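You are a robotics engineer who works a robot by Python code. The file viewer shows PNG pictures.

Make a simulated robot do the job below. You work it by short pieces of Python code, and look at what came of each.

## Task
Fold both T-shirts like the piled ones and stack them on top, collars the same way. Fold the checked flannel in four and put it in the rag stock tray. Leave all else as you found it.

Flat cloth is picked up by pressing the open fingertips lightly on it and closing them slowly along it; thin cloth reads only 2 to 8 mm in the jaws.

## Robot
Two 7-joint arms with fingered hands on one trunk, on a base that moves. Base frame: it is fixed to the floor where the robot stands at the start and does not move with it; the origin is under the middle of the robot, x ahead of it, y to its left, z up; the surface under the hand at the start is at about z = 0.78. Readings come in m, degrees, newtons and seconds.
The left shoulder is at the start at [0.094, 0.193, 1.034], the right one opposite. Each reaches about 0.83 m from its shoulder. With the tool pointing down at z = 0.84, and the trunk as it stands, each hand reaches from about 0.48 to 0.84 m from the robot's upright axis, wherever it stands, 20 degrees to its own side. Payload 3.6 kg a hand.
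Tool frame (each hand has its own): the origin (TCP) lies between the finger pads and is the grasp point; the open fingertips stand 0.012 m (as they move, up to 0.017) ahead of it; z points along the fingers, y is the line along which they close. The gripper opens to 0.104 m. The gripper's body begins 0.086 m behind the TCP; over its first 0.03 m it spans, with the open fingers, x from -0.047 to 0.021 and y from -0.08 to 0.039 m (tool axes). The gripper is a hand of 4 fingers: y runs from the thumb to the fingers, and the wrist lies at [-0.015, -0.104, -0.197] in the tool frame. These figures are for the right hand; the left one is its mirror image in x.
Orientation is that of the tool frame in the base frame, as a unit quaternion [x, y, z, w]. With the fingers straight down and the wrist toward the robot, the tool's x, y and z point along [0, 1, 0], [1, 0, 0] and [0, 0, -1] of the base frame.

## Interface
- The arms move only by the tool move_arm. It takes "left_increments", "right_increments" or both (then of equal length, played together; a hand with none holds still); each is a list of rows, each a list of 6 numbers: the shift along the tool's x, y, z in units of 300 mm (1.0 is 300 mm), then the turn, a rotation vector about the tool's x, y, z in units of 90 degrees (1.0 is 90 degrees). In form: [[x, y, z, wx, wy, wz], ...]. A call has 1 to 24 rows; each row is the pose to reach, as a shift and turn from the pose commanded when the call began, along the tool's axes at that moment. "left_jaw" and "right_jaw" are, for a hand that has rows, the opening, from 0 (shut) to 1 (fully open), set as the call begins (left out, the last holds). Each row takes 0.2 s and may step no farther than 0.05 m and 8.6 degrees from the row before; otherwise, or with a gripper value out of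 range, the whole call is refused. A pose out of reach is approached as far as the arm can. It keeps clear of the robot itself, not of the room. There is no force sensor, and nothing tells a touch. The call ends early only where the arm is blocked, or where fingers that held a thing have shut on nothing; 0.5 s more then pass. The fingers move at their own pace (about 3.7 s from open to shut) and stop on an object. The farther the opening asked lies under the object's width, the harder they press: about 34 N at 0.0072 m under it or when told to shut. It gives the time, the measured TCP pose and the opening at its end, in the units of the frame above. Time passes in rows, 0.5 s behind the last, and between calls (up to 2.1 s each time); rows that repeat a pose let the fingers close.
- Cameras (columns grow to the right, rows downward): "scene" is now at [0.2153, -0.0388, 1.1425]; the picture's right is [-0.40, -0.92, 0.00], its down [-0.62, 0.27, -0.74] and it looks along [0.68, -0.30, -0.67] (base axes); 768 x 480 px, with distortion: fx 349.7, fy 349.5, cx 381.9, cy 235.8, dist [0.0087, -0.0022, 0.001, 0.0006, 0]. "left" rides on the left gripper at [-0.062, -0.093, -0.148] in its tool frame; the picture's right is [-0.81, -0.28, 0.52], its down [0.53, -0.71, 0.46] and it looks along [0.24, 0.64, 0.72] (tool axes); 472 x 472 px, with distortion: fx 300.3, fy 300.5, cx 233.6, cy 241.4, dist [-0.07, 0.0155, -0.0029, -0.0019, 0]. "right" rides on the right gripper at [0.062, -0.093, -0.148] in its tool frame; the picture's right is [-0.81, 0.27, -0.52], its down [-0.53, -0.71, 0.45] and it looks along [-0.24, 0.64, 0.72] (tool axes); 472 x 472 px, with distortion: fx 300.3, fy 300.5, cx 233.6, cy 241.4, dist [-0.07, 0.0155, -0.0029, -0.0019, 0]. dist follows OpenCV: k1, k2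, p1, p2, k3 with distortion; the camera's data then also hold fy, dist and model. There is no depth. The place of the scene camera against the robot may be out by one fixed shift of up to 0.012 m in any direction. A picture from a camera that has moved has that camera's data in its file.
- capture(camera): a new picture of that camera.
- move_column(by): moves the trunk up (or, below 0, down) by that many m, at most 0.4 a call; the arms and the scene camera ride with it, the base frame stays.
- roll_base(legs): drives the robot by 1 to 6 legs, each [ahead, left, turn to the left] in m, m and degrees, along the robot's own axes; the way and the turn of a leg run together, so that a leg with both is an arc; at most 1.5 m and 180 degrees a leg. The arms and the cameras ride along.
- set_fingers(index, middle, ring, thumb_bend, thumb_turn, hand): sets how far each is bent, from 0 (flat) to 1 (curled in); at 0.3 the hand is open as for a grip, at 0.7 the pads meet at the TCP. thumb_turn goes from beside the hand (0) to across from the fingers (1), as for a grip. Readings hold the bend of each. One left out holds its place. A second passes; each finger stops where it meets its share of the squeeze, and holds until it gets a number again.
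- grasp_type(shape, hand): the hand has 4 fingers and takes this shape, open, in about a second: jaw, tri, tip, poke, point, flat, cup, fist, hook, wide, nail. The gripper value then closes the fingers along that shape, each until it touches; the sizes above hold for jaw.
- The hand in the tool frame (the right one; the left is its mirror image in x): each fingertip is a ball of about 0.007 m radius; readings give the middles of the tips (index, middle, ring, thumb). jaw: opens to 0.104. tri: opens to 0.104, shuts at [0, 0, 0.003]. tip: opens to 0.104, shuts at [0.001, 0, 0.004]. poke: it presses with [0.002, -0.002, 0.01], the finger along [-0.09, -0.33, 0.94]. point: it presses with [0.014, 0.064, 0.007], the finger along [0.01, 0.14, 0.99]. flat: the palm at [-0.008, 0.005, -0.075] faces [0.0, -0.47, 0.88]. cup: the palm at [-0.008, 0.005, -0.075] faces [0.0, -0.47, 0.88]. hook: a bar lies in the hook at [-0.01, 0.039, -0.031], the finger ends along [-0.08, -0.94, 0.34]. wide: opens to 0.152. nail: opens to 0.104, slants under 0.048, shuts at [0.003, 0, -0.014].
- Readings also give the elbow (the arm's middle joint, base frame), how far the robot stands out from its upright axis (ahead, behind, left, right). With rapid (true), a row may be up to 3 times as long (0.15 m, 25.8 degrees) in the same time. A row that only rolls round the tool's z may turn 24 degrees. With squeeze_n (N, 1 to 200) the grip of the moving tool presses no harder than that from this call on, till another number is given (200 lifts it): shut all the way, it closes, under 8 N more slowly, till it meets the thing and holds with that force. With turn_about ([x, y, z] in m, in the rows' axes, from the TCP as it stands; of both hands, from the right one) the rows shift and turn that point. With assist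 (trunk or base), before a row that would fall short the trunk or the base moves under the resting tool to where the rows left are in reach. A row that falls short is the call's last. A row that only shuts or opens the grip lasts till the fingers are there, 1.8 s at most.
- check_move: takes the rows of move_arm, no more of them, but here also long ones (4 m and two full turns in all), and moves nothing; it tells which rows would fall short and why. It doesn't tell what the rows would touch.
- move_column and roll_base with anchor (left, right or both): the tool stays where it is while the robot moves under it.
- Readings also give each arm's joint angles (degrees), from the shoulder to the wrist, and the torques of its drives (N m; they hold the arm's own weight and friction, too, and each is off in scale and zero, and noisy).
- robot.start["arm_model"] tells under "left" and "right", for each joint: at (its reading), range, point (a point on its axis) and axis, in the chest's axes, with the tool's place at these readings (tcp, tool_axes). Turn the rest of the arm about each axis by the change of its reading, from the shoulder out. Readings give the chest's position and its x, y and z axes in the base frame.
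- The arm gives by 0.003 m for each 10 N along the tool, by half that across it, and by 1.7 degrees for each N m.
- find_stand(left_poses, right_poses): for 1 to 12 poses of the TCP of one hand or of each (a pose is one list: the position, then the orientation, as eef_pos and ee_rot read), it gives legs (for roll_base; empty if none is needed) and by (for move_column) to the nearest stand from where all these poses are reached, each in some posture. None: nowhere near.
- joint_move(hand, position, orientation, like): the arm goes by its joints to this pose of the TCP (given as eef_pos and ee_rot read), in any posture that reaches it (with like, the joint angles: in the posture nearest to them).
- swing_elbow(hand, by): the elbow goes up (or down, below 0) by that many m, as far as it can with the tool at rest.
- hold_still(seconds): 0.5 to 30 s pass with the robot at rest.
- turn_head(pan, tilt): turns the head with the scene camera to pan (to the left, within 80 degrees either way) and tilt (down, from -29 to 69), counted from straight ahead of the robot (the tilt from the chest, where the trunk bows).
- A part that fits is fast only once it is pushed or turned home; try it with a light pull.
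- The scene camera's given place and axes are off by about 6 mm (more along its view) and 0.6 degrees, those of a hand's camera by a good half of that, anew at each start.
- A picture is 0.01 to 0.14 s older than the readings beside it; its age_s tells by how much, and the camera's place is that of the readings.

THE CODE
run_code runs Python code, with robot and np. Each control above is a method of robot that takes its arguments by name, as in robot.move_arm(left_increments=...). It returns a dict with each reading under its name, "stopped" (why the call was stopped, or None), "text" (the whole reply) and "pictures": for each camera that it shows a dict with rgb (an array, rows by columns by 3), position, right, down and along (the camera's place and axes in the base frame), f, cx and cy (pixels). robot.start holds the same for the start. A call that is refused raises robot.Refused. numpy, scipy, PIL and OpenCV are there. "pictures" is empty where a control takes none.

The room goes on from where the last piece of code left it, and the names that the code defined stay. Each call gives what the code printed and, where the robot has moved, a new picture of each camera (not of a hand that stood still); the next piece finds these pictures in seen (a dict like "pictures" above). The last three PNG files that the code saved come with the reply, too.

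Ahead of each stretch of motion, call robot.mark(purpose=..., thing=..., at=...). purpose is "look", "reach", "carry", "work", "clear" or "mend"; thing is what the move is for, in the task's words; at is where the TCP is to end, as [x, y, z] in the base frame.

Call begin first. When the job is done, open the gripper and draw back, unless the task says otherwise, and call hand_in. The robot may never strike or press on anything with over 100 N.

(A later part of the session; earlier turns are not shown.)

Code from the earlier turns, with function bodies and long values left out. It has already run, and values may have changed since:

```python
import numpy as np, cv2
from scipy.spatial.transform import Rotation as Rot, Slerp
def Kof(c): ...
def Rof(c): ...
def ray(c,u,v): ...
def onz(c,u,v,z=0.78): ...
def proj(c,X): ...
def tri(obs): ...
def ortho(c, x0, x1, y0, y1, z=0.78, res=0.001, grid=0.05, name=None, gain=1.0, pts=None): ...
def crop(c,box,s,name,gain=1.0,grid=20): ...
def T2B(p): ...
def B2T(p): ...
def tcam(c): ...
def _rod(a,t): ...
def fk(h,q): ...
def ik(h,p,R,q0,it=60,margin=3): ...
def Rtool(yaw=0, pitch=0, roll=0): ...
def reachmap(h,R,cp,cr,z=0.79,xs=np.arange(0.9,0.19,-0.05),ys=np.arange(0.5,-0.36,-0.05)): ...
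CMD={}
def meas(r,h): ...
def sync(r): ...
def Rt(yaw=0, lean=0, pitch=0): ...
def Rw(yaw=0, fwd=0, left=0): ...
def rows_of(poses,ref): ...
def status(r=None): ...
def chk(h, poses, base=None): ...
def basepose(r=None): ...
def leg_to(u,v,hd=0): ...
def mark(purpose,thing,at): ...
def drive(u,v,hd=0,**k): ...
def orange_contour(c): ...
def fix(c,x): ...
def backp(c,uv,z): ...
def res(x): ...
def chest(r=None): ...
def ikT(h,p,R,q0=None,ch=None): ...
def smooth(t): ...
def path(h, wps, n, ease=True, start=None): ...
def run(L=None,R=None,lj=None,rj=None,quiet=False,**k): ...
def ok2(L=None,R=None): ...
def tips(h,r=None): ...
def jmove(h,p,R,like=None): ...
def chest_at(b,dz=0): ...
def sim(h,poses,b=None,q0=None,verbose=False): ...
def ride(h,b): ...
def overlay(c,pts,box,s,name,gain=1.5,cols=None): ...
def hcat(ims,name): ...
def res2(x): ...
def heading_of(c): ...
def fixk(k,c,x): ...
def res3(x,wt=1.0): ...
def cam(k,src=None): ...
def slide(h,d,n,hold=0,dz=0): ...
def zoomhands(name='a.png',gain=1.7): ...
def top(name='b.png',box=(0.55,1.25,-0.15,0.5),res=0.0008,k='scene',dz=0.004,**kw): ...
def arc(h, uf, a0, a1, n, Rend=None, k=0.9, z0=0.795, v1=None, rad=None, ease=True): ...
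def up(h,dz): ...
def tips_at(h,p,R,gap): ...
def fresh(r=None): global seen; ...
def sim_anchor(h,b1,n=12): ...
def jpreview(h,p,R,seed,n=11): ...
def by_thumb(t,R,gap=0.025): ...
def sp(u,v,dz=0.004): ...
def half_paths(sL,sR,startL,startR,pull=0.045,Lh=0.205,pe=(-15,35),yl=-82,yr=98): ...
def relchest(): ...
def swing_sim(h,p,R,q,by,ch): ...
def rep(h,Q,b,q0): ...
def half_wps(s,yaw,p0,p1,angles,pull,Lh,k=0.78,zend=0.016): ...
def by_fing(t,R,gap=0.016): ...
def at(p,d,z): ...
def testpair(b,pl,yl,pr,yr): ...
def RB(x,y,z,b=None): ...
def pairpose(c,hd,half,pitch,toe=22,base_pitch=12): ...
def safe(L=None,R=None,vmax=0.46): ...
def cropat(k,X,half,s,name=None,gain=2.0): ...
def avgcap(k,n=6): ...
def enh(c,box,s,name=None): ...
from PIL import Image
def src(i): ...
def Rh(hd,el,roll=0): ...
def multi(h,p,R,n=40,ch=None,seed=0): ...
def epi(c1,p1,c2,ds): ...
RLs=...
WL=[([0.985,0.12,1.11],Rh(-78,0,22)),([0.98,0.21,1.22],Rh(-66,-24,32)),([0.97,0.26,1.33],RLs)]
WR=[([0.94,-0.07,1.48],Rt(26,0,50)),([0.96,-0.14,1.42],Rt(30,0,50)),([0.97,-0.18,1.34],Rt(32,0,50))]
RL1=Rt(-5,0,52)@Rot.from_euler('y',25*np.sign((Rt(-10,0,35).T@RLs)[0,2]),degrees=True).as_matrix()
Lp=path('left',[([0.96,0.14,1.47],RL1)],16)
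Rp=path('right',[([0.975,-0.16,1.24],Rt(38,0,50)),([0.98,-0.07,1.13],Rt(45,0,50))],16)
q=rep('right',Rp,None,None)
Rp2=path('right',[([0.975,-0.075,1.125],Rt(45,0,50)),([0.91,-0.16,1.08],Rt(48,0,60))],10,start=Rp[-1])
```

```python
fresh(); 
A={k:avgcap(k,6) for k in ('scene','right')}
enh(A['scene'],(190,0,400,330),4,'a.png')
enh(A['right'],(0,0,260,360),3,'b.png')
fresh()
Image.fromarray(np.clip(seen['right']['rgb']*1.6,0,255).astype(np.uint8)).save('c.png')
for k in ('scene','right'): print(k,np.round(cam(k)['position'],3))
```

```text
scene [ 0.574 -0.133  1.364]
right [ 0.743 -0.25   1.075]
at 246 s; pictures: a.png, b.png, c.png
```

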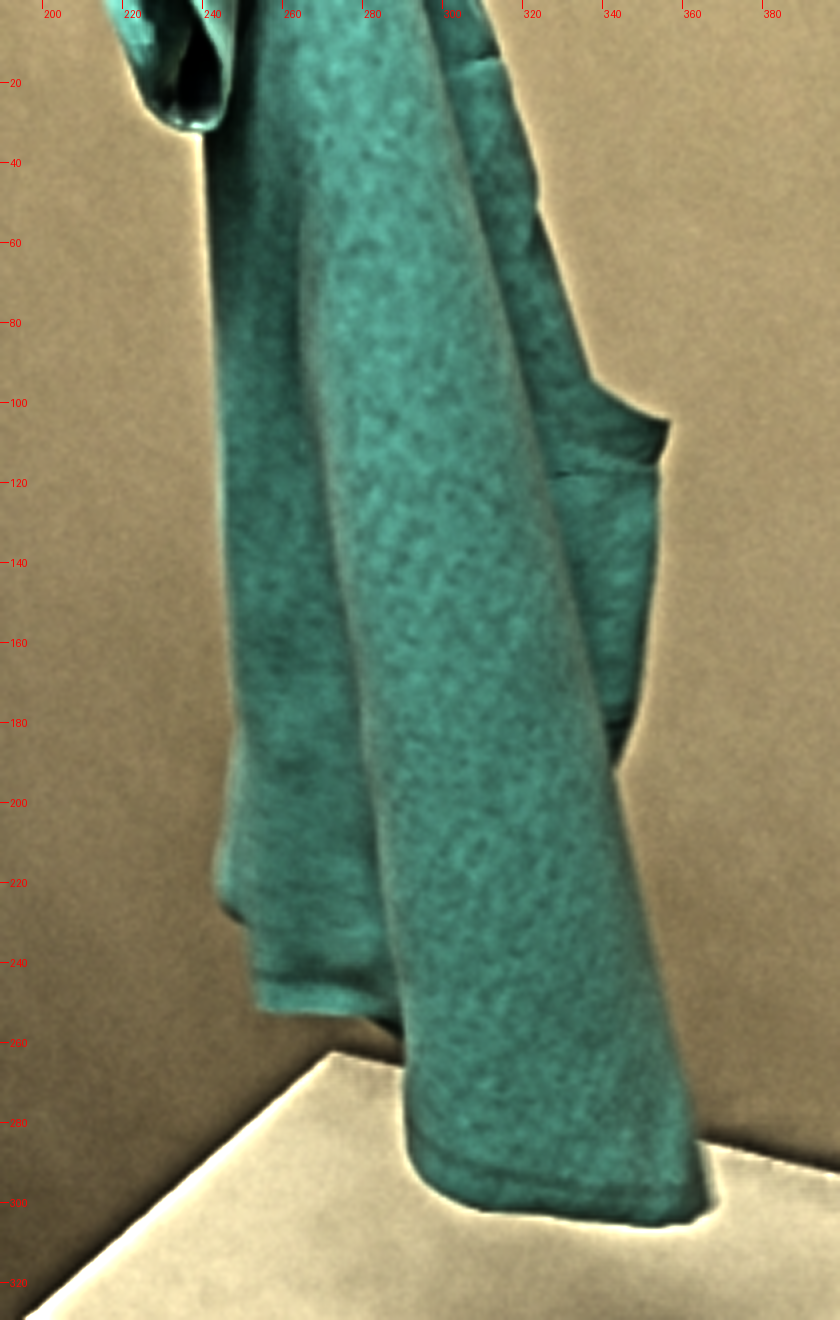

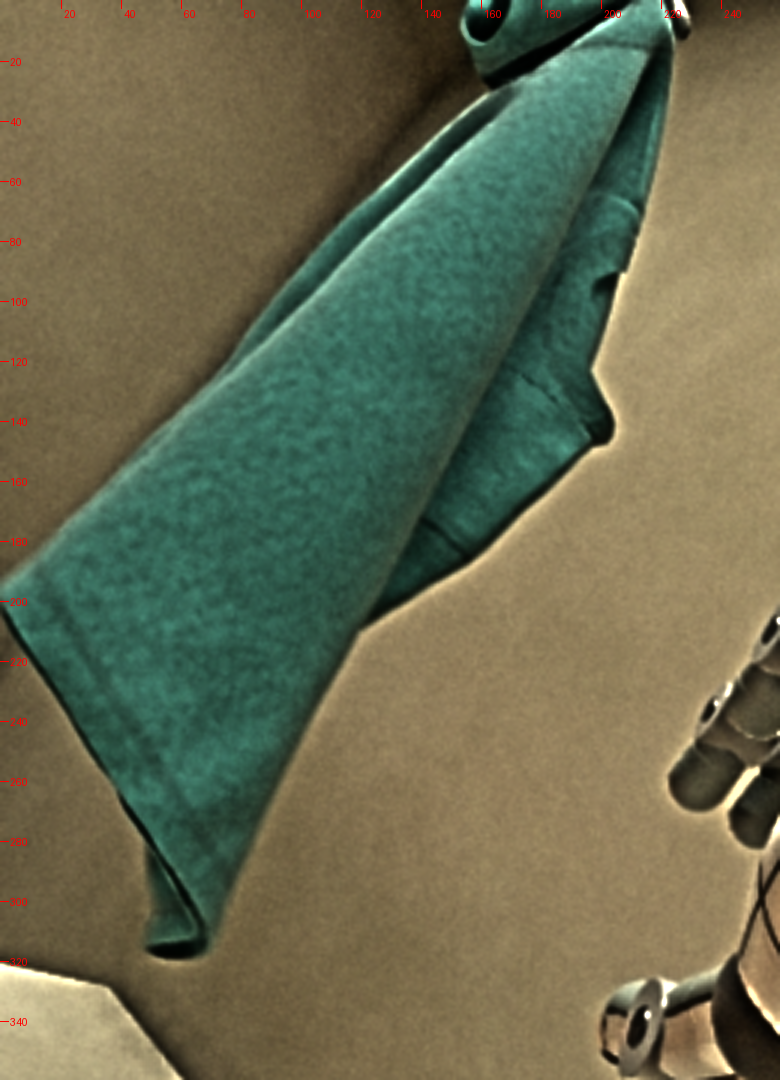

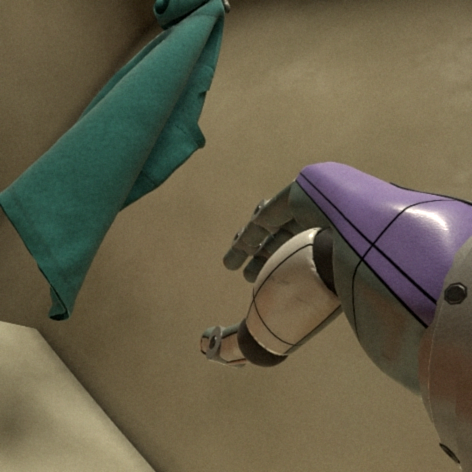

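```python
cs,cr_=cam('scene'),cam('right'); G=CMD['left'][0]
for n,a,b in [('pleat right',(366,302),(66,314)),('pleat left',(293,290),(0,198)),('neck B',(356,105),(203,143)),('shoulder B',(346,180),(155,186)),('cuffA',(238,32),(163,28))]:
    X,e=tri([(cs,*a),(cr_,*b)]); print(n,X.round(3),e,np.linalg.norm(X-G).round(3))
for px in ((255,252),(243,222),(288,258)):
  print(px)
  for d in (0.48,0.53,0.58,0.63,0.68,0.73):
    X=np.array(cs['position'])+ray(cs,*px)*d; print('  ',d,X.round(3),np.linalg.norm(X-G).round(3),proj(cr_,X).round(0)[0])
```

```text
pleat right [0.976 0.054 0.974] [0.0002, 0.0002] 0.503
pleat left [0.878 0.12  1.053] [0.0032, 0.0032] 0.426
neck B [1.04  0.088 1.272] [0.0012, 0.0012] 0.22
shoulder B [1.015 0.096 1.169] [0.0005, 0.0005] 0.309
cuffA [0.915 0.157 1.363] [0.0032, 0.0032] 0.117
(255, 252)
   0.48 [0.866 0.157 1.117] 0.365 [ 18. 138.]
   0.53 [0.897 0.187 1.092] 0.387 [ 20. 168.]
   0.58 [0.927 0.218 1.066] 0.413 [ 22. 192.]
   0.63 [0.958 0.248 1.04 ] 0.443 [ 23. 212.]
   0.68 [0.988 0.278 1.015] 0.477 [ 24. 230.]
   0.73 [1.019 0.308 0.989] 0.513 [ 25. 244.]
(243, 222)
   0.48 [0.876 0.175 1.153] 0.33 [ 39. 119.]
   0.53 [0.907 0.207 1.131] 0.35 [ 40. 146.]
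   0.58 [0.939 0.239 1.109] 0.375 [ 41. 169.]
   0.63 [0.97  0.271 1.087] 0.405 [ 43. 188.]
   0.68 [1.002 0.303 1.065] 0.439 [ 44. 204.]
   0.73 [1.033 0.335 1.043] 0.475 [ 45. 218.]
(288, 258)
   0.48 [0.886 0.123 1.104] 0.374 [ 38. 164.]
   0.53 [0.919 0.149 1.076] 0.396 [ 40. 194.]
   0.58 [0.951 0.176 1.049] 0.422 [ 42. 219.]
   0.63 [0.984 0.203 1.022] 0.453 [ 43. 239.]
   0.68 [1.016 0.229 0.995] 0.486 [ 45. 257.]
   0.73 [1.049 0.256 0.968] 0.523 [ 46. 272.]
at 246 s; pictures: none, as the robot has not moved
```

```python
def RhR(hd,el,roll=0):
    # right hand, thumb on the left; roll>0 = toward palm-down
    a,e=np.radians([hd,el]); z=np.array([np.cos(e)*np.cos(a),np.cos(e)*np.sin(a),np.sin(e)]); y=np.array([np.sin(a),-np.cos(a),0]); x=np.cross(y,z)
    return np.array([x,y,z]).T@Rot.from_euler('z',-roll,degrees=True).as_matrix()
print(RhR(30,0,30).round(2))
for p,R_ in (([0.97,0.03,1.45],Rh(10,-40)),([0.97,0.03,1.45],Rh(25,-35,10)),([0.95,0.0,1.45],Rh(35,-40,10)),([0.95,0.05,1.45],Rh(45,-40,15))):
    Q=path('left',[(p,R_)],20); rep('left',Q,None,None)
for p,R_ in (([0.87,-0.03,1.03],RhR(45,-20,25)),([0.87,-0.03,1.03],RhR(60,-20,25)),([0.89,-0.05,1.03],RhR(70,-15,25)),([0.87,-0.03,1.03],RhR(45,-35,25))):
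    Q=path('right',[(p,R_)],20); rep('right',Q,None,None)
```

```text
[[-0.25  0.43  0.87]
 [ 0.43 -0.75  0.5 ]
 [ 0.87  0.5   0.  ]]
l err 0.000 elbow maxv [0.63 0.28 1.24] minz [0.63 0.28 1.24] q4 70..107 q6 -112..-61 q2 19..58 end [ 165.   20. -108.   70.   73. -112.  145.]
l err 0.008 elbow maxv [0.63 0.28 1.23] minz [0.63 0.28 1.23] q4 66..110 q6 -112..-60 q2 11..59 end [ 167.   11. -121.   66.   74. -112.  149.]
l err 0.028 elbow maxv [0.63 0.28 1.23] minz [0.63 0.28 1.23] q4 41..112 q6 -112..-60 q2 -8..59 end [ 167.   -8. -144.   41.   98. -112.  141.]
l err 0.028 elbow maxv [0.62 0.28 1.23] minz [0.63 0.28 1.23] q4 46..112 q6 -112..-60 q2 -2..59 end [ 167.   -2. -144.   47.   92. -112.  142.]
r err 0.000 elbow maxv [ 0.43 -0.24  0.94] minz [ 0.48 -0.35  0.91] q4 113..122 q6 -32..-13 q2 -20..39 end [ 14. -20. -39. 113. -51. -32.  83.]
r err 0.000 elbow maxv [ 0.45 -0.28  0.92] minz [ 0.49 -0.33  0.91] q4 116..121 q6 -32..-13 q2 -13..39 end [ 20. -13. -33. 117. -10. -32.  54.]
r err 0.000 elbow maxv [ 0.51 -0.36  0.92] minz [ 0.51 -0.36  0.92] q4 112..119 q6 -25..-12 q2 2..39 end [ 31.   2. -33. 112.  12. -26.  57.]
r err 0.000 elbow maxv [ 0.47 -0.24  0.94] minz [ 0.5  -0.33  0.92] q4 116..124 q6 -56..-13 q2 -20..39 end [ 23. -20. -43. 116. -43. -57.  70.]
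at 246 s; pictures: none, as the robot has not moved
```

```python
for p,R_,nm in (([1.0,0.02,1.45],Rh(0,-20),'0,-20'),([1.0,0.02,1.45],Rh(10,-20,10),'10,-20,10'),([1.0,0.02,1.43],Rh(20,-15,20),'20,-15,20'),([1.0,0.02,1.43],Rh(30,-15,30),'30,-15,30'),([1.0,0.02,1.43],Rh(15,-25,25),'15,-25,25')):
    Q=path('left',[(p,R_)],20); print(nm,end=' '); rep('left',Q,None,None)
```

```text
0,-20 l err 0.000 elbow maxv [0.63 0.28 1.23] minz [0.65 0.27 1.23] q4 87..109 q6 -112..-58 q2 29..58 end [ 145.   30.  -81.   90.   38. -112.  149.]
10,-20,10 l err 0.000 elbow maxv [0.63 0.28 1.23] minz [0.66 0.26 1.22] q4 87..111 q6 -112..-58 q2 0..58 end [ 109.   -0.  -23.   87.  -42. -112.   92.]
20,-15,20 l err 0.000 elbow maxv [0.63 0.28 1.22] minz [0.76 0.03 1.21] q4 88..115 q6 -112..-56 q2 4..59 end [ 105.    5.  -35.   89.  -46. -112.   95.]
30,-15,30 l err 0.000 elbow maxv [0.63 0.28 1.22] minz [0.67 0.24 1.21] q4 83..115 q6 -112..-56 q2 4..59 end [ 107.    5.  -40.   84.  -52. -112.   90.]
15,-25,25 l err 0.000 elbow maxv [0.63 0.28 1.23] minz [0.76 0.03 1.21] q4 88..112 q6 -112..-58 q2 3..59 end [ 107.    3.  -29.   90.  -41. -112.   82.]
at 246 s; pictures: none, as the robot has not moved
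```

```python
for p in ([1.02,0.0,1.38],[1.05,0.03,1.38]):
  for R_,nm in ((Rh(0,-10),'0,-10'),(Rh(10,-10,15),'10,-10,15'),(Rh(20,0,15),'20,0,15'),(Rh(10,-30,15),'10,-30,15'),(Rh(30,-20,25),'30,-20,25')):
    Q=path('left',[(p,R_)],20); print(p,nm,end=' '); rep('left',Q,None,None)
for p,R_ in (([0.95,-0.03,0.96],RhR(45,-25,25)),([0.95,-0.03,0.96],RhR(60,-25,25)),([0.95,-0.03,0.96],RhR(30,-35,25)),([0.95,-0.03,0.96],RhR(45,-35,35))):
    Q=path('right',[(p,R_)],20); rep('right',Q,None,None)
```

```text
[1.02, 0.0, 1.38] 0,-10 l err 0.000 elbow maxv [0.63 0.28 1.22] minz [0.76 0.07 1.18] q4 88..115 q6 -112..-55 q2 12..59 end [ 100.   13.  -36.  100.  -23. -112.  121.]
[1.02, 0.0, 1.38] 10,-10,15 l err 0.000 elbow maxv [0.63 0.28 1.22] minz [0.73 0.15 1.17] q4 88..117 q6 -111..-54 q2 13..59 end [ 101.   13.  -44.   97.  -33. -111.  114.]
[1.02, 0.0, 1.38] 20,0,15 l err 0.000 elbow maxv [0.62 0.28 1.21] minz [0.73 0.12 1.13] q4 88..118 q6 -105..-52 q2 5..60 end [  95.    6.  -41.   90.  -55. -105.  117.]
[1.02, 0.0, 1.38] 10,-30,15 l err 0.000 elbow maxv [0.63 0.28 1.23] minz [0.76 0.01 1.19] q4 86..111 q6 -112..-58 q2 -3..59 end [ 102.   -4.  -22.   87.  -45. -112.   86.]
[1.02, 0.0, 1.38] 30,-20,25 l err 0.000 elbow maxv [0.63 0.28 1.22] minz [0.76 0.01 1.18] q4 76..115 q6 -112..-56 q2 -3..59 end [ 102.   -3.  -34.   77.  -58. -112.   96.]
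[1.05, 0.03, 1.38] 0,-10 l err 0.000 elbow maxv [0.63 0.28 1.22] minz [0.73 0.16 1.17] q4 87..111 q6 -105..-54 q2 16..59 end [ 101.   17.  -36.   95.  -19. -106.  123.]
[1.05, 0.03, 1.38] 10,-10,15 l err 0.000 elbow maxv [0.63 0.28 1.22] minz [0.73 0.15 1.16] q4 88..113 q6 -103..-54 q2 14..59 end [  99.   14.  -39.   92.  -33. -103.  114.]
[1.05, 0.03, 1.38] 20,0,15 l err 0.000 elbow maxv [0.62 0.28 1.21] minz [0.73 0.12 1.13] q4 84..115 q6 -97..-51 q2 6..59 end [ 94.   6. -36.  84. -55. -98. 119.]
[1.05, 0.03, 1.38] 10,-30,15 l err 0.000 elbow maxv [0.63 0.28 1.23] minz [0.76 0.04 1.22] q4 81..108 q6 -112..-58 q2 7..58 end [ 107.    8.  -32.   81.  -27. -112.   98.]
[1.05, 0.03, 1.38] 30,-20,25 l err 0.000 elbow maxv [0.63 0.28 1.22] minz [0.71 0.2  1.2 ] q4 70..112 q6 -112..-56 q2 4..59 end [ 107.    5.  -43.   71.  -44. -112.  104.]
r err 0.000 elbow maxv [ 0.49 -0.25  0.94] minz [ 0.51 -0.35  0.92] q4 93..119 q6 -26..-13 q2 -20..39 end [ 27. -20. -30.  93. -50. -27.  89.]
r err 0.000 elbow maxv [ 0.52 -0.29  0.93] minz [ 0.53 -0.34  0.92] q4 94..119 q6 -24..-12 q2 -12..39 end [ 32. -13. -27.  95.  -4. -24.  52.]
r err 0.000 elbow maxv [ 0.53 -0.24  0.95] minz [ 0.51 -0.35  0.92] q4 88..119 q6 -58..-13 q2 -20..38 end [ 36. -20. -42.  88. -62. -58. 103.]
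r err 0.000 elbow maxv [ 0.5  -0.25  0.94] minz [ 0.53 -0.35  0.92] q4 96..119 q6 -32..-13 q2 -20..39 end [ 29. -20. -29.  96. -35. -32.  62.]
at 246 s; pictures: none, as the robot has not moved
```

```python
dC=np.array([-0.47,0,0.885])
def hdg(v): return round(float(np.degrees(np.arctan2(v[1],v[0]))))
print(hdg(RL1@dC), (Rt(-5,0,52).T@RL1).round(2), Rt(0,20,0).round(2))
for p in ([1.0,-0.05,1.42],[1.0,0.02,1.40]):
  for a in ((30,20,55),(30,-20,55),(45,10,60),(45,-10,60),(55,0,70),(30,-30,65),(30,30,65)):
    R_=Rt(*a); Q=path('left',[(p,R_)],20); print(p,a,'d',hdg(R_@dC),(R_@dC)[2].round(2),end=' '); rep('left',Q,None,None)
```

```text
-64 [[ 0.91 -0.   -0.42]
 [-0.    1.   -0.  ]
 [ 0.42 -0.    0.91]] [[ 0.    1.    0.  ]
 [ 0.94  0.    0.34]
 [ 0.34  0.   -0.94]]
[1.0, -0.05, 1.42] (30, 20, 55) d 20 -0.57 l err 0.000 elbow maxv [0.63 0.27 1.24] minz [0.63 0.27 1.24] q4 79..106 q6 -112..-62 q2 11..57 end [ 150.   11. -101.   79.   31. -112.   73.]
[1.0, -0.05, 1.42] (30, -20, 55) d -24 -0.38 l err 0.000 elbow maxv [0.63 0.27 1.24] minz [0.64 0.27 1.23] q4 87..110 q6 -96..-60 q2 28..57 end [118.  29. -53. 107.   9. -96.  65.]
[1.0, -0.05, 1.42] (45, 10, 60) d 24 -0.48 l err 0.000 elbow maxv [0.63 0.27 1.24] minz [0.63 0.27 1.24] q4 74..108 q6 -112..-61 q2 0..57 end [ 115.   -1.  -50.   74.  -41. -112.   38.]
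[1.0, -0.05, 1.42] (45, -10, 60) d 3 -0.39 l err 0.000 elbow maxv [0.63 0.27 1.24] minz [0.63 0.27 1.24] q4 87..110 q6 -112..-61 q2 15..57 end [ 120.   15.  -61.   94.  -13. -112.   58.]
[1.0, -0.05, 1.42] (55, 0, 70) d 26 -0.3 l err 0.000 elbow maxv [0.63 0.28 1.24] minz [0.63 0.28 1.24] q4 77..111 q6 -112..-60 q2 3..58 end [ 115.    4.  -60.   78.  -42. -112.   46.]
[1.0, -0.05, 1.42] (30, -30, 65) d -30 -0.22 l err 0.000 elbow maxv [0.63 0.27 1.23] minz [0.73 0.16 1.21] q4 87..115 q6 -80..-57 q2 32..57 end [105.  32. -45. 114.   1. -81.  64.]
[1.0, -0.05, 1.42] (30, 30, 65) d 32 -0.42 l err 0.000 elbow maxv [0.63 0.27 1.24] minz [0.63 0.27 1.24] q4 74..109 q6 -112..-61 q2 2..57 end [ 117.    2.  -59.   75.  -39. -112.   35.]
[1.0, 0.02, 1.4] (30, 20, 55) d 20 -0.57 l err 0.000 elbow maxv [0.63 0.27 1.24] minz [0.63 0.27 1.24] q4 87..107 q6 -112..-62 q2 15..58 end [ 113.   15.  -51.   91.  -24. -112.   33.]
[1.0, 0.02, 1.4] (30, -20, 55) d -24 -0.38 l err 0.000 elbow maxv [0.63 0.28 1.23] minz [0.67 0.25 1.23] q4 87..112 q6 -90..-60 q2 39..58 end [110.  39. -47. 112.  12. -90.  62.]
[1.0, 0.02, 1.4] (45, 10, 60) d 24 -0.48 l err 0.000 elbow maxv [0.63 0.28 1.24] minz [0.76 0.06 1.23] q4 86..109 q6 -112..-61 q2 11..58 end [ 111.   12.  -50.   87.  -36. -112.   38.]
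[1.0, 0.02, 1.4] (45, -10, 60) d 3 -0.39 l err 0.000 elbow maxv [0.63 0.28 1.23] minz [0.63 0.28 1.23] q4 87..112 q6 -109..-60 q2 28..58 end [ 118.   28.  -61.  103.   -8. -109.   61.]
[1.0, 0.02, 1.4] (55, 0, 70) d 26 -0.3 l err 0.000 elbow maxv [0.63 0.28 1.24] minz [0.76 0.08 1.23] q4 88..113 q6 -112..-60 q2 16..58 end [ 112.   17.  -61.   90.  -37. -112.   48.]
[1.0, 0.02, 1.4] (30, -30, 65) d -30 -0.22 l err 0.000 elbow maxv [0.63 0.28 1.22] minz [0.69 0.21 1.17] q4 87..118 q6 -72..-55 q2 42..58 end [ 96.  42. -36. 118.   5. -73.  62.]
[1.0, 0.02, 1.4] (30, 30, 65) d 32 -0.42 l err 0.000 elbow maxv [0.63 0.28 1.24] minz [0.63 0.28 1.24] q4 86..110 q6 -112..-61 q2 15..58 end [ 113.   15.  -60.   87.  -35. -112.   36.]
at 246 s; pictures: none, as the robot has not moved
```

```python
for b1 in ((0.29,-0.07,0),):
  ch=chest_at(b1); qL=sim_anchor('left',b1); qR=sim_anchor('right',b1)
  for p in ([1.0,0.02,1.42],[0.97,-0.02,1.42]):
    for a in ((45,10,60),(30,30,60),(50,20,65),(60,10,70)):
      R_=Rt(*a); Q=path('left',[(p,R_)],20); print(p,a,'d',hdg(R_@dC),end=' '); rep('left',Q,b1,qL)
  for p in ([0.92,0.0,1.0],[0.89,-0.04,1.0]):
    for a in ((45,-25,25),(60,-25,25),(30,-30,25),(45,-35,35)):
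      Q=path('right',[(p,RhR(*a))],20); print(p,a,end=' '); rep('right',Q,b1,qR)
```

```text
left anchor err 0.0001 elbow max v [0.6  0.3  1.26] min z 1.24 [116.  38. -33.  73.  68. -54.  15.]
right anchor err 0.0001 elbow max v [ 0.53 -0.49  1.11] min z 1.02 [ 78.  52. -65.  94.  22.  14.  47.]
[1.0, 0.02, 1.42] (45, 10, 60) d 24 l err 0.008 elbow maxv [0.6  0.3  1.26] minz [0.6  0.3  1.26] q4 13..84 q6 -93..-54 q2 -20..37 end [134. -20. -85.  14.   1. -85.  67.]
[1.0, 0.02, 1.42] (30, 30, 60) d 32 l err 0.012 elbow maxv [0.6  0.3  1.26] minz [0.6  0.3  1.26] q4 13..84 q6 -92..-54 q2 -20..37 end [134. -20. -89.  14.   2. -85.  59.]
[1.0, 0.02, 1.42] (50, 20, 65) d 41 l err 0.041 elbow maxv [0.6  0.3  1.26] minz [0.6  0.3  1.26] q4 11..85 q6 -94..-54 q2 -20..37 end [131. -20. -90.  15.  -5. -93.  65.]
[1.0, 0.02, 1.42] (60, 10, 70) d 41 l err 0.083 elbow maxv [0.6  0.3  1.26] minz [0.6  0.3  1.26] q4 12..86 q6 -97..-54 q2 -19..37 end [127. -15. -79.  20. -22. -98.  67.]
[0.97, -0.02, 1.42] (45, 10, 60) d 24 l err 0.006 elbow maxv [0.6  0.3  1.26] minz [0.6  0.3  1.26] q4 22..87 q6 -99..-54 q2 -20..37 end [136. -20. -90.  23.   7. -95.  67.]
[0.97, -0.02, 1.42] (30, 30, 60) d 32 l err 0.011 elbow maxv [0.6  0.3  1.26] minz [0.6  0.3  1.26] q4 22..86 q6 -98..-54 q2 -20..37 end [135. -20. -90.  24.   3. -95.  58.]
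[0.97, -0.02, 1.42] (50, 20, 65) d 41 l err 0.040 elbow maxv [0.6  0.3  1.26] minz [0.6  0.3  1.26] q4 21..87 q6 -101..-54 q2 -20..37 end [ 132.  -20.  -90.   24.   -5. -101.   63.]
[0.97, -0.02, 1.42] (60, 10, 70) d 41 l err 0.040 elbow maxv [0.6  0.3  1.26] minz [0.6  0.3  1.26] q4 21..89 q6 -102..-54 q2 -20..37 end [ 130.  -20.  -90.   24.  -10. -102.   68.]
[0.92, 0.0, 1.0] (45, -25, 25) r err 0.000 elbow maxv [ 0.45 -0.15  0.95] minz [ 0.46 -0.23  0.93] q4 94..100 q6 -28..12 q2 -20..51 end [ 37. -20. -14.  94. -18. -28.  57.]
[0.92, 0.0, 1.0] (60, -25, 25) r err 0.000 elbow maxv [ 0.49 -0.25  0.95] minz [ 0.49 -0.25  0.95] q4 92..97 q6 -28..12 q2 0..51 end [ 46.   1. -25.  92.  10. -29.  56.]
[0.92, 0.0, 1.0] (30, -30, 25) r err 0.000 elbow maxv [ 0.46 -0.14  0.95] minz [ 0.46 -0.25  0.93] q4 91..103 q6 -44..11 q2 -20..51 end [ 40. -20. -25.  91. -53. -45.  91.]
[0.92, 0.0, 1.0] (45, -35, 35) r err 0.000 elbow maxv [ 0.47 -0.19  0.94] minz [ 0.48 -0.24  0.94] q4 94..101 q6 -38..12 q2 -11..51 end [ 42. -11. -21.  96. -14. -39.  53.]
[0.89, -0.04, 1.0] (45, -25, 25) r err 0.000 elbow maxv [ 0.42 -0.17  0.93] minz [ 0.44 -0.24  0.92] q4 94..106 q6 -31..12 q2 -16..51 end [ 31. -17. -12. 105.  -9. -32.  49.]
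[0.89, -0.04, 1.0] (60, -25, 25) r err 0.000 elbow maxv [ 0.47 -0.29  0.93] minz [ 0.47 -0.29  0.93] q4 94..102 q6 -31..12 q2 7..51 end [ 41.   8. -24. 102.  13. -31.  58.]
[0.89, -0.04, 1.0] (30, -30, 25) r err 0.000 elbow maxv [ 0.42 -0.15  0.94] minz [ 0.44 -0.24  0.92] q4 95..108 q6 -42..11 q2 -20..51 end [ 31. -20. -21. 103. -47. -42.  79.]
[0.89, -0.04, 1.0] (45, -35, 35) r err 0.000 elbow maxv [ 0.45 -0.23  0.93] minz [ 0.45 -0.24  0.93] q4 94..107 q6 -42..12 q2 -3..51 end [ 37.  -4. -22. 107. -10. -42.  53.]
at 246 s; pictures: none, as the robot has not moved
```

```python
RL2=Rt(38,20,62); print(hdg(RL2@dC))
Lp=path('left',[([1.05,0.03,1.44],RL2)],18); rep('left',Lp,None,None)
Rp=path('right',[([0.88,-0.14,1.07],RhR(52,-28,32))],18); rep('right',Rp,None,None)
mark('work','teal T-shirt, turn its hem corner to the right hand',Lp[-1][0])
if safe(Lp,Rp): run(Lp,Rp)
```

```text
29
l err 0.000 elbow maxv [0.63 0.27 1.24] minz [0.63 0.27 1.24] q4 66..101 q6 -105..-61 q2 13..57 end [ 128.   13.  -73.   67.  -13. -105.   51.]
r err 0.000 elbow maxv [ 0.5  -0.36  0.91] minz [ 0.5  -0.36  0.91] q4 119..132 q6 -52..-13 q2 2..39 end [ 28.   2. -28. 133.  -7. -52.  58.]
t 250.0 stopped None base [ 0.3913 -0.1733] -0.8 chest z 1.2305
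left [1.0488 0.0298 1.4434] err [-0.0012 -0.0002  0.0034] ang 0.3 gap 0.0 elbow [0.75 0.06 1.31] q [128.4, 13.1, -71.7, 66.7, -13.3, -105.0, 50.6]
right [ 0.878  -0.1388  1.0717] err [-0.002   0.0012  0.0017] ang 0.2 gap 0.0415 elbow [ 0.52 -0.4   0.92] q [32.7, 9.6, -33.4, 133.3, -10.7, -54.1, 69.5]
at 250 s; pictures: scene, right, left
```

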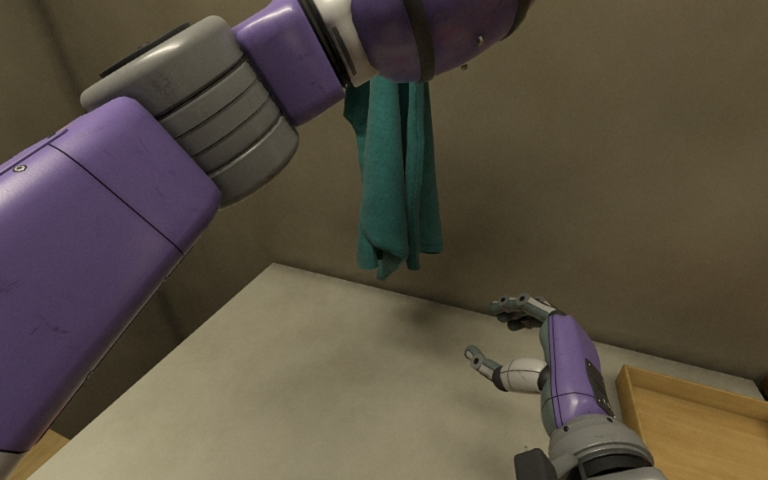

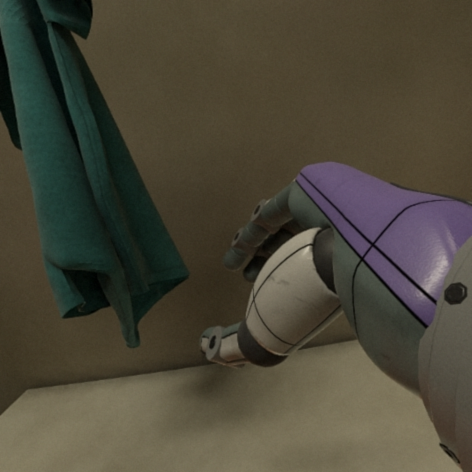

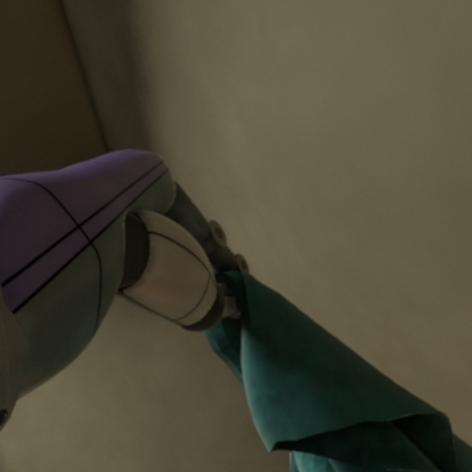

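```python
fresh(); 
A={k:avgcap(k,6) for k in ('scene','right')}
enh(A['scene'],(330,70,470,300),6,'a.png')
enh(A['right'],(0,0,230,370),4,'b.png')
fresh()
```

```text
at 251 s; pictures: a.png, b.png
```

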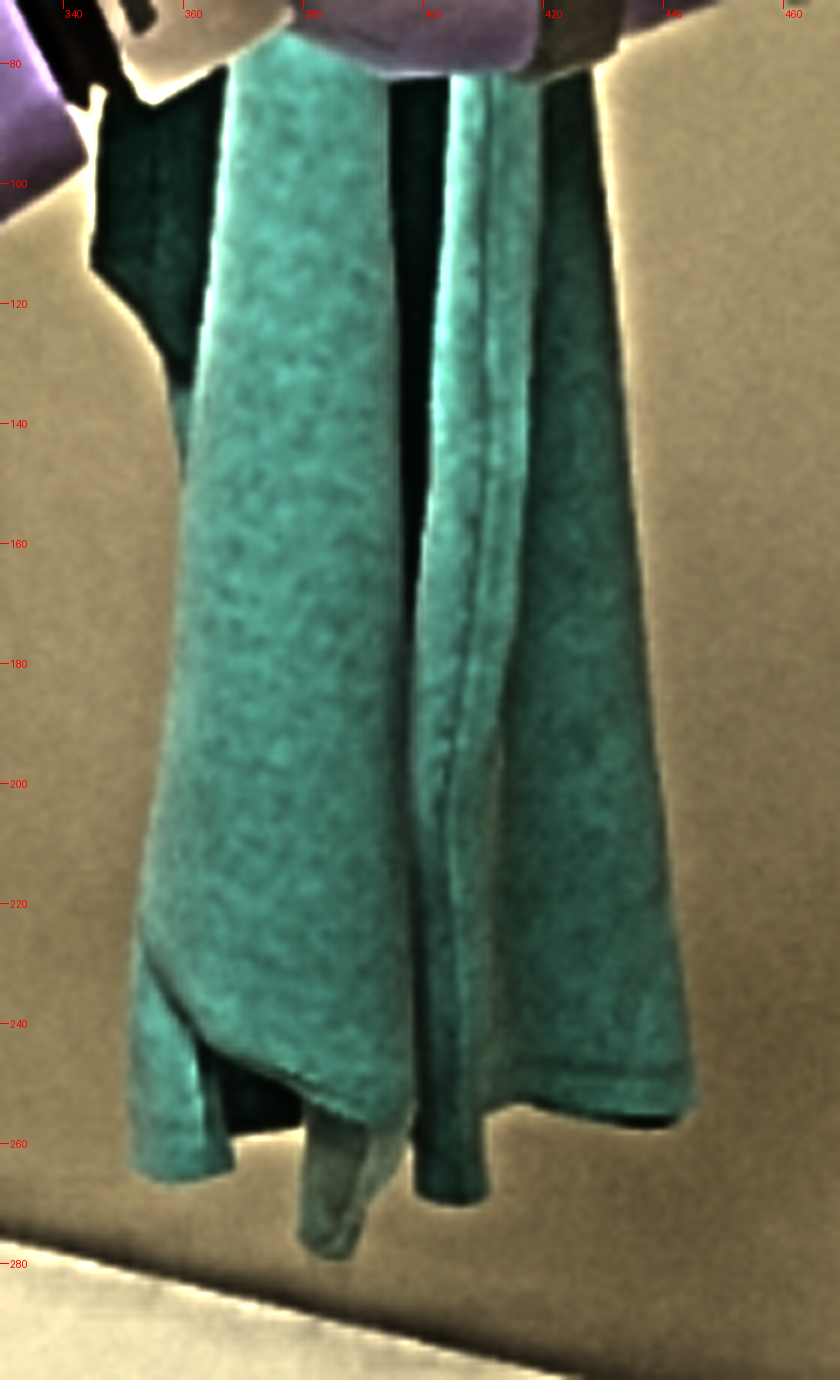

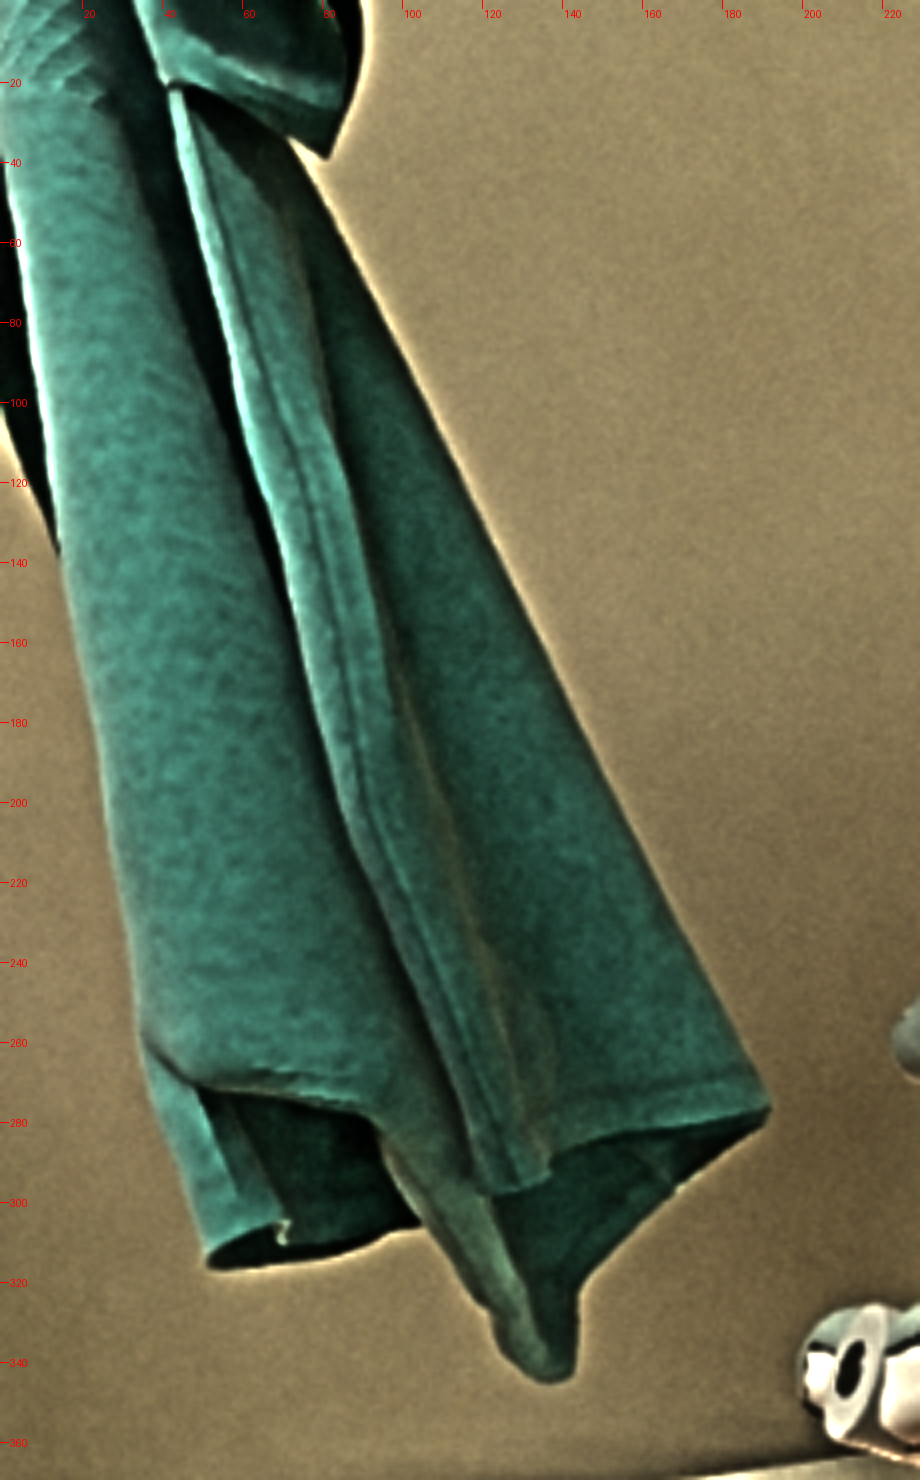

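```python
cs,cr_=cam('scene'),cam('right'); G=CMD['left'][0]
for n,a,b in [('corner A',(405,270),(128,297)),('A left',(399,268),(120,298)),('A right',(411,269),(137,293)),('valley',(416,253),(146,284)),('pleat r',(445,253),(192,277)),('low',(384,279),(137,345)),('nb bump',(393,257),(93,279)),('nb left',(364,243),(48,271)),('cuffB',(353,264),(51,315)),('seam mid',(404,200),(90,200))]:
    X,e=tri([(cs,*a),(cr_,*b)]); print(n,X.round(3),e,np.linalg.norm(X-G).round(3))
print(cr_['position'])
```

```text
corner A [ 0.991 -0.007  1.045] [0.0003, 0.0003] 0.401
A left [0.993 0.003 1.045] [0.0003, 0.0003] 0.4
A right [ 0.997 -0.015  1.045] [0.0, 0.0] 0.401
valley [ 1.049 -0.006  1.039] [0.003, 0.003] 0.403
pleat r [ 1.102 -0.047  1.017] [0.0006, 0.0006] 0.433
low [1.103 0.071 0.925] [0.0009, 0.0009] 0.519
nb bump [0.967 0.006 1.08 ] [0.0023, 0.0023] 0.37
nb left [0.963 0.048 1.097] [0.0011, 0.0011] 0.354
cuffB [0.971 0.072 1.049] [0.0012, 0.0012] 0.401
seam mid [1.006 0.004 1.154] [0.0023, 0.0023] 0.291
[ 0.7076 -0.1721  1.1443]
at 251 s; pictures: none, as the robot has not moved
```

```python
RgR=RhR(38,-22,22)
pg=np.array([1.014,-0.008,1.062])
Rp=path('right',[([0.92,-0.05,1.035],RhR(42,-24,25)),([0.972,-0.016,1.032],RgR)],12)
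q=rep('right',Rp,None,None); rep('right',path('right',[(pg,RgR)],6,start=Rp[-1]),None,q)
print(tips_at('right',Rp[-1][0],RgR,0.04).round(3)); print(tips_at('right',pg,RgR,0.04).round(3))
mark('reach','teal T-shirt, hem corner',pg)
if safe(R=Rp): run(R=Rp)
fresh()
A={k:avgcap(k,4) for k in ('scene','right')}
enh(A['scene'],(330,190,490,330),6,'a.png')
enh(A['right'],(60,150,320,410),4,'b.png')
```

```text
r err 0.000 elbow maxv [ 0.55 -0.24  0.95] minz [ 0.51 -0.36  0.92] q4 91..131 q6 -53..-41 q2 -20..7 end [ 39. -20. -39.  92. -58. -47. 105.]
r err 0.000 elbow maxv [ 0.56 -0.24  0.96] minz [ 0.56 -0.24  0.96] q4 84..90 q6 -50..-47 q2 -20..-20 end [ 51. -20. -39.  84. -52. -50. 107.]
[[ 0.994 -0.028  1.045]
 [ 0.993 -0.037  1.03 ]
 [ 0.989 -0.047  1.018]
 [ 0.956  0.003  1.021]]
[[ 1.036 -0.02   1.075]
 [ 1.035 -0.029  1.06 ]
 [ 1.031 -0.039  1.048]
 [ 0.998  0.011  1.051]]
t 253.9 stopped None base [ 0.3913 -0.1733] -0.8 chest z 1.2307
left [1.0488 0.0302 1.4434] err [-0.0012  0.0002  0.0034] ang 0.4 gap 0.0 elbow [0.75 0.06 1.31] q [128.3, 13.2, -71.7, 66.8, -13.2, -105.0, 50.6]
right [ 0.969  -0.0147  1.0336] err [-0.003   0.0013  0.0016] ang 0.2 gap 0.0415 elbow [ 0.63 -0.32  0.97] q [56.3, -5.1, -59.3, 92.2, -45.8, -66.4, 122.8]
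at 254 s; pictures: scene, right, a.png, b.png
```

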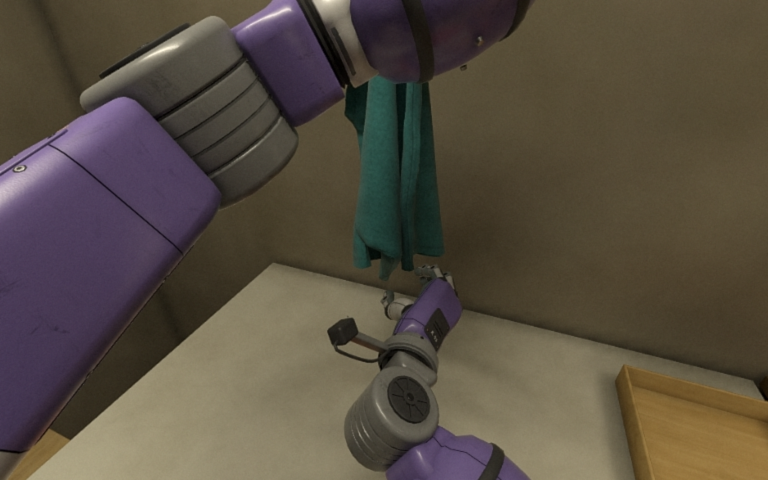

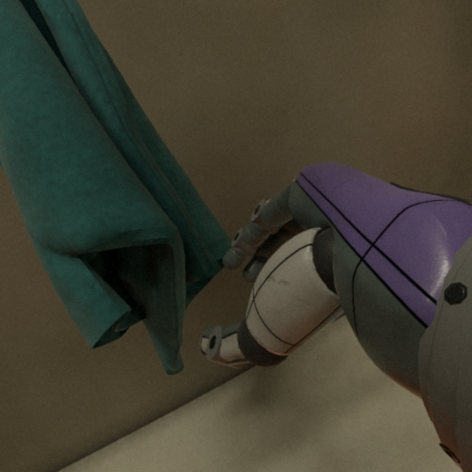

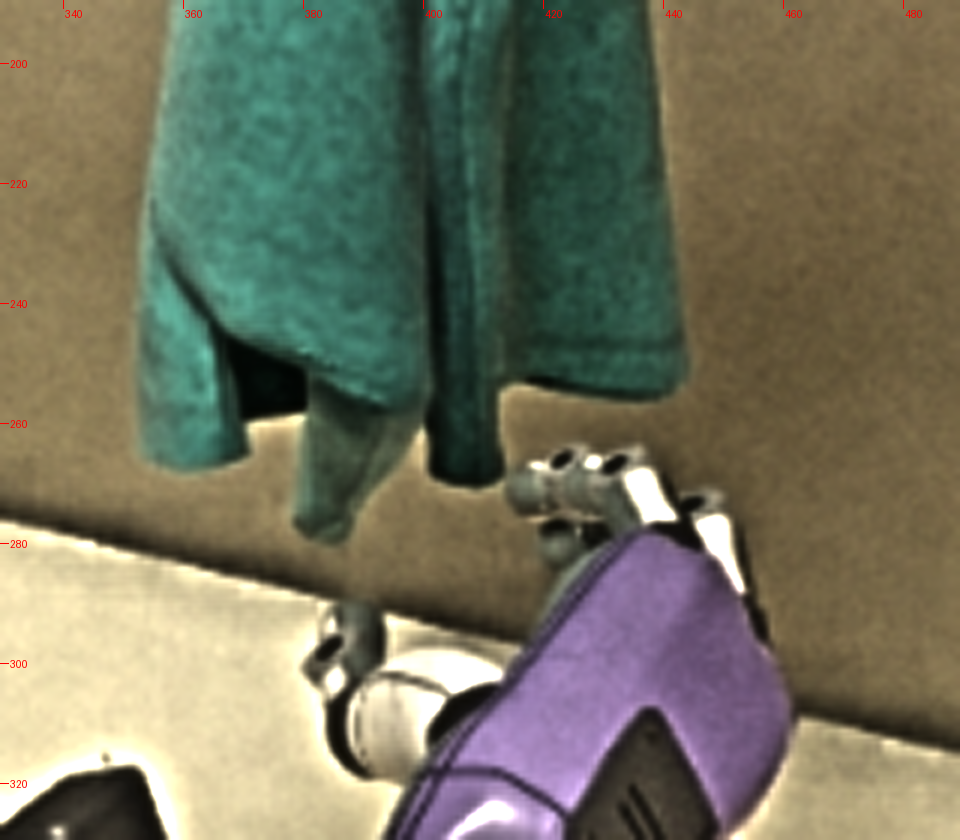

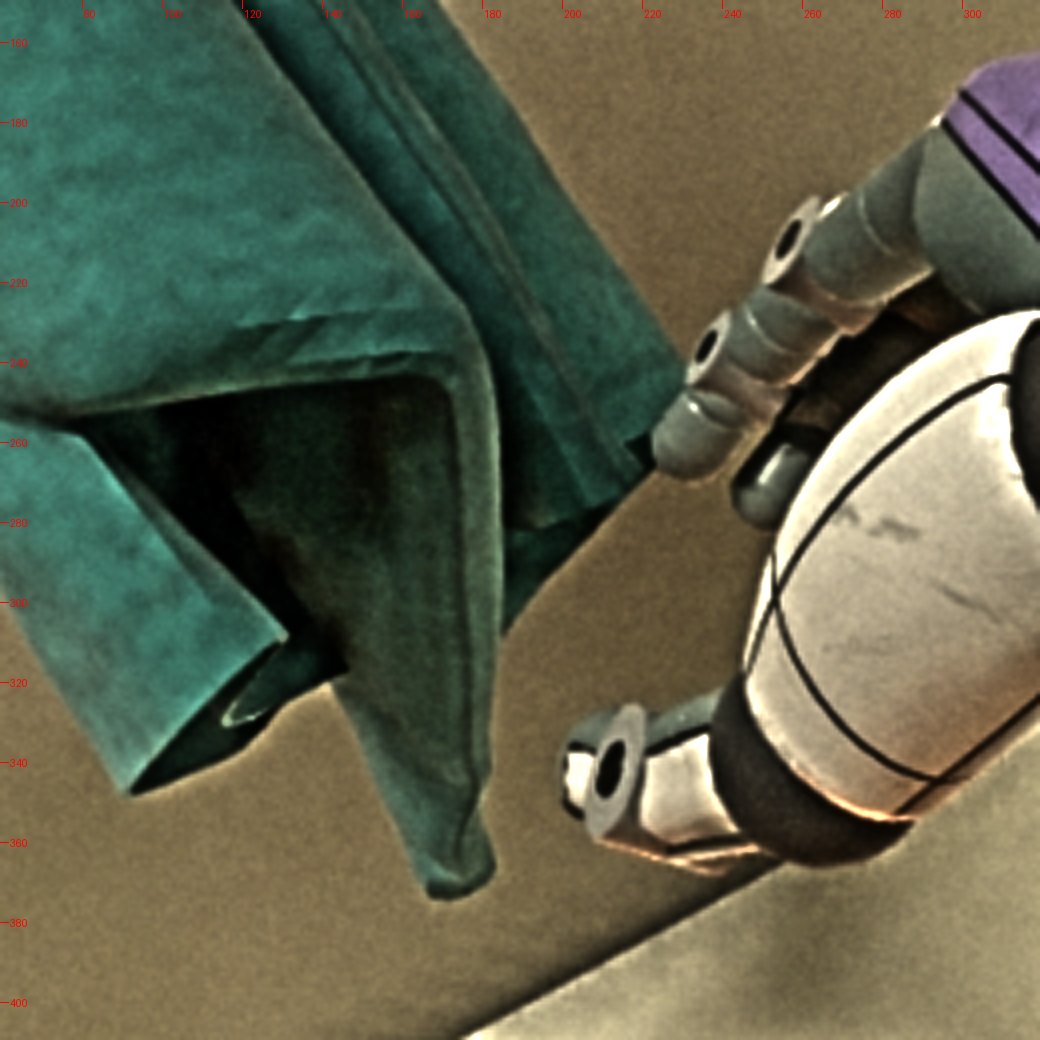

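```python
cs,cr_=cam('scene'),cam('right')
X,e=tri([(cs,407,270),(cr_,213,274)]); print(X.round(3),e)
pg=X+np.array([0.026,-0.002,0.021]); print(pg)
Rp=path('right',[(pg+[-0.012,0,-0.018],RgR),(pg,RgR)],7)
if safe(R=Rp): run(R=Rp)
fresh()
A={k:avgcap(k,4) for k in ('scene','right')}
hcat([enh(A['scene'],(340,200,470,320),6),enh(A['right'],(120,200,300,400),4)],'a.png')
```

```text
[ 0.993 -0.011  1.044] [0.0007, 0.0007]
[ 1.019  -0.0125  1.0655]
t 256.3 stopped None base [ 0.3913 -0.1733] -0.8 chest z 1.2305
left [1.0486 0.0304 1.4436] err [-0.0014  0.0004  0.0036] ang 0.4 gap 0.0 elbow [0.75 0.06 1.31] q [128.4, 13.3, -71.7, 66.8, -13.2, -105.0, 50.5]
right [ 1.016  -0.0111  1.0676] err [-0.0029  0.0014  0.0021] ang 0.2 gap 0.0415 elbow [ 0.69 -0.32  1.03] q [72.3, -3.3, -65.8, 84.8, -33.1, -69.6, 129.9]
at 257 s; pictures: scene, right, a.png
```

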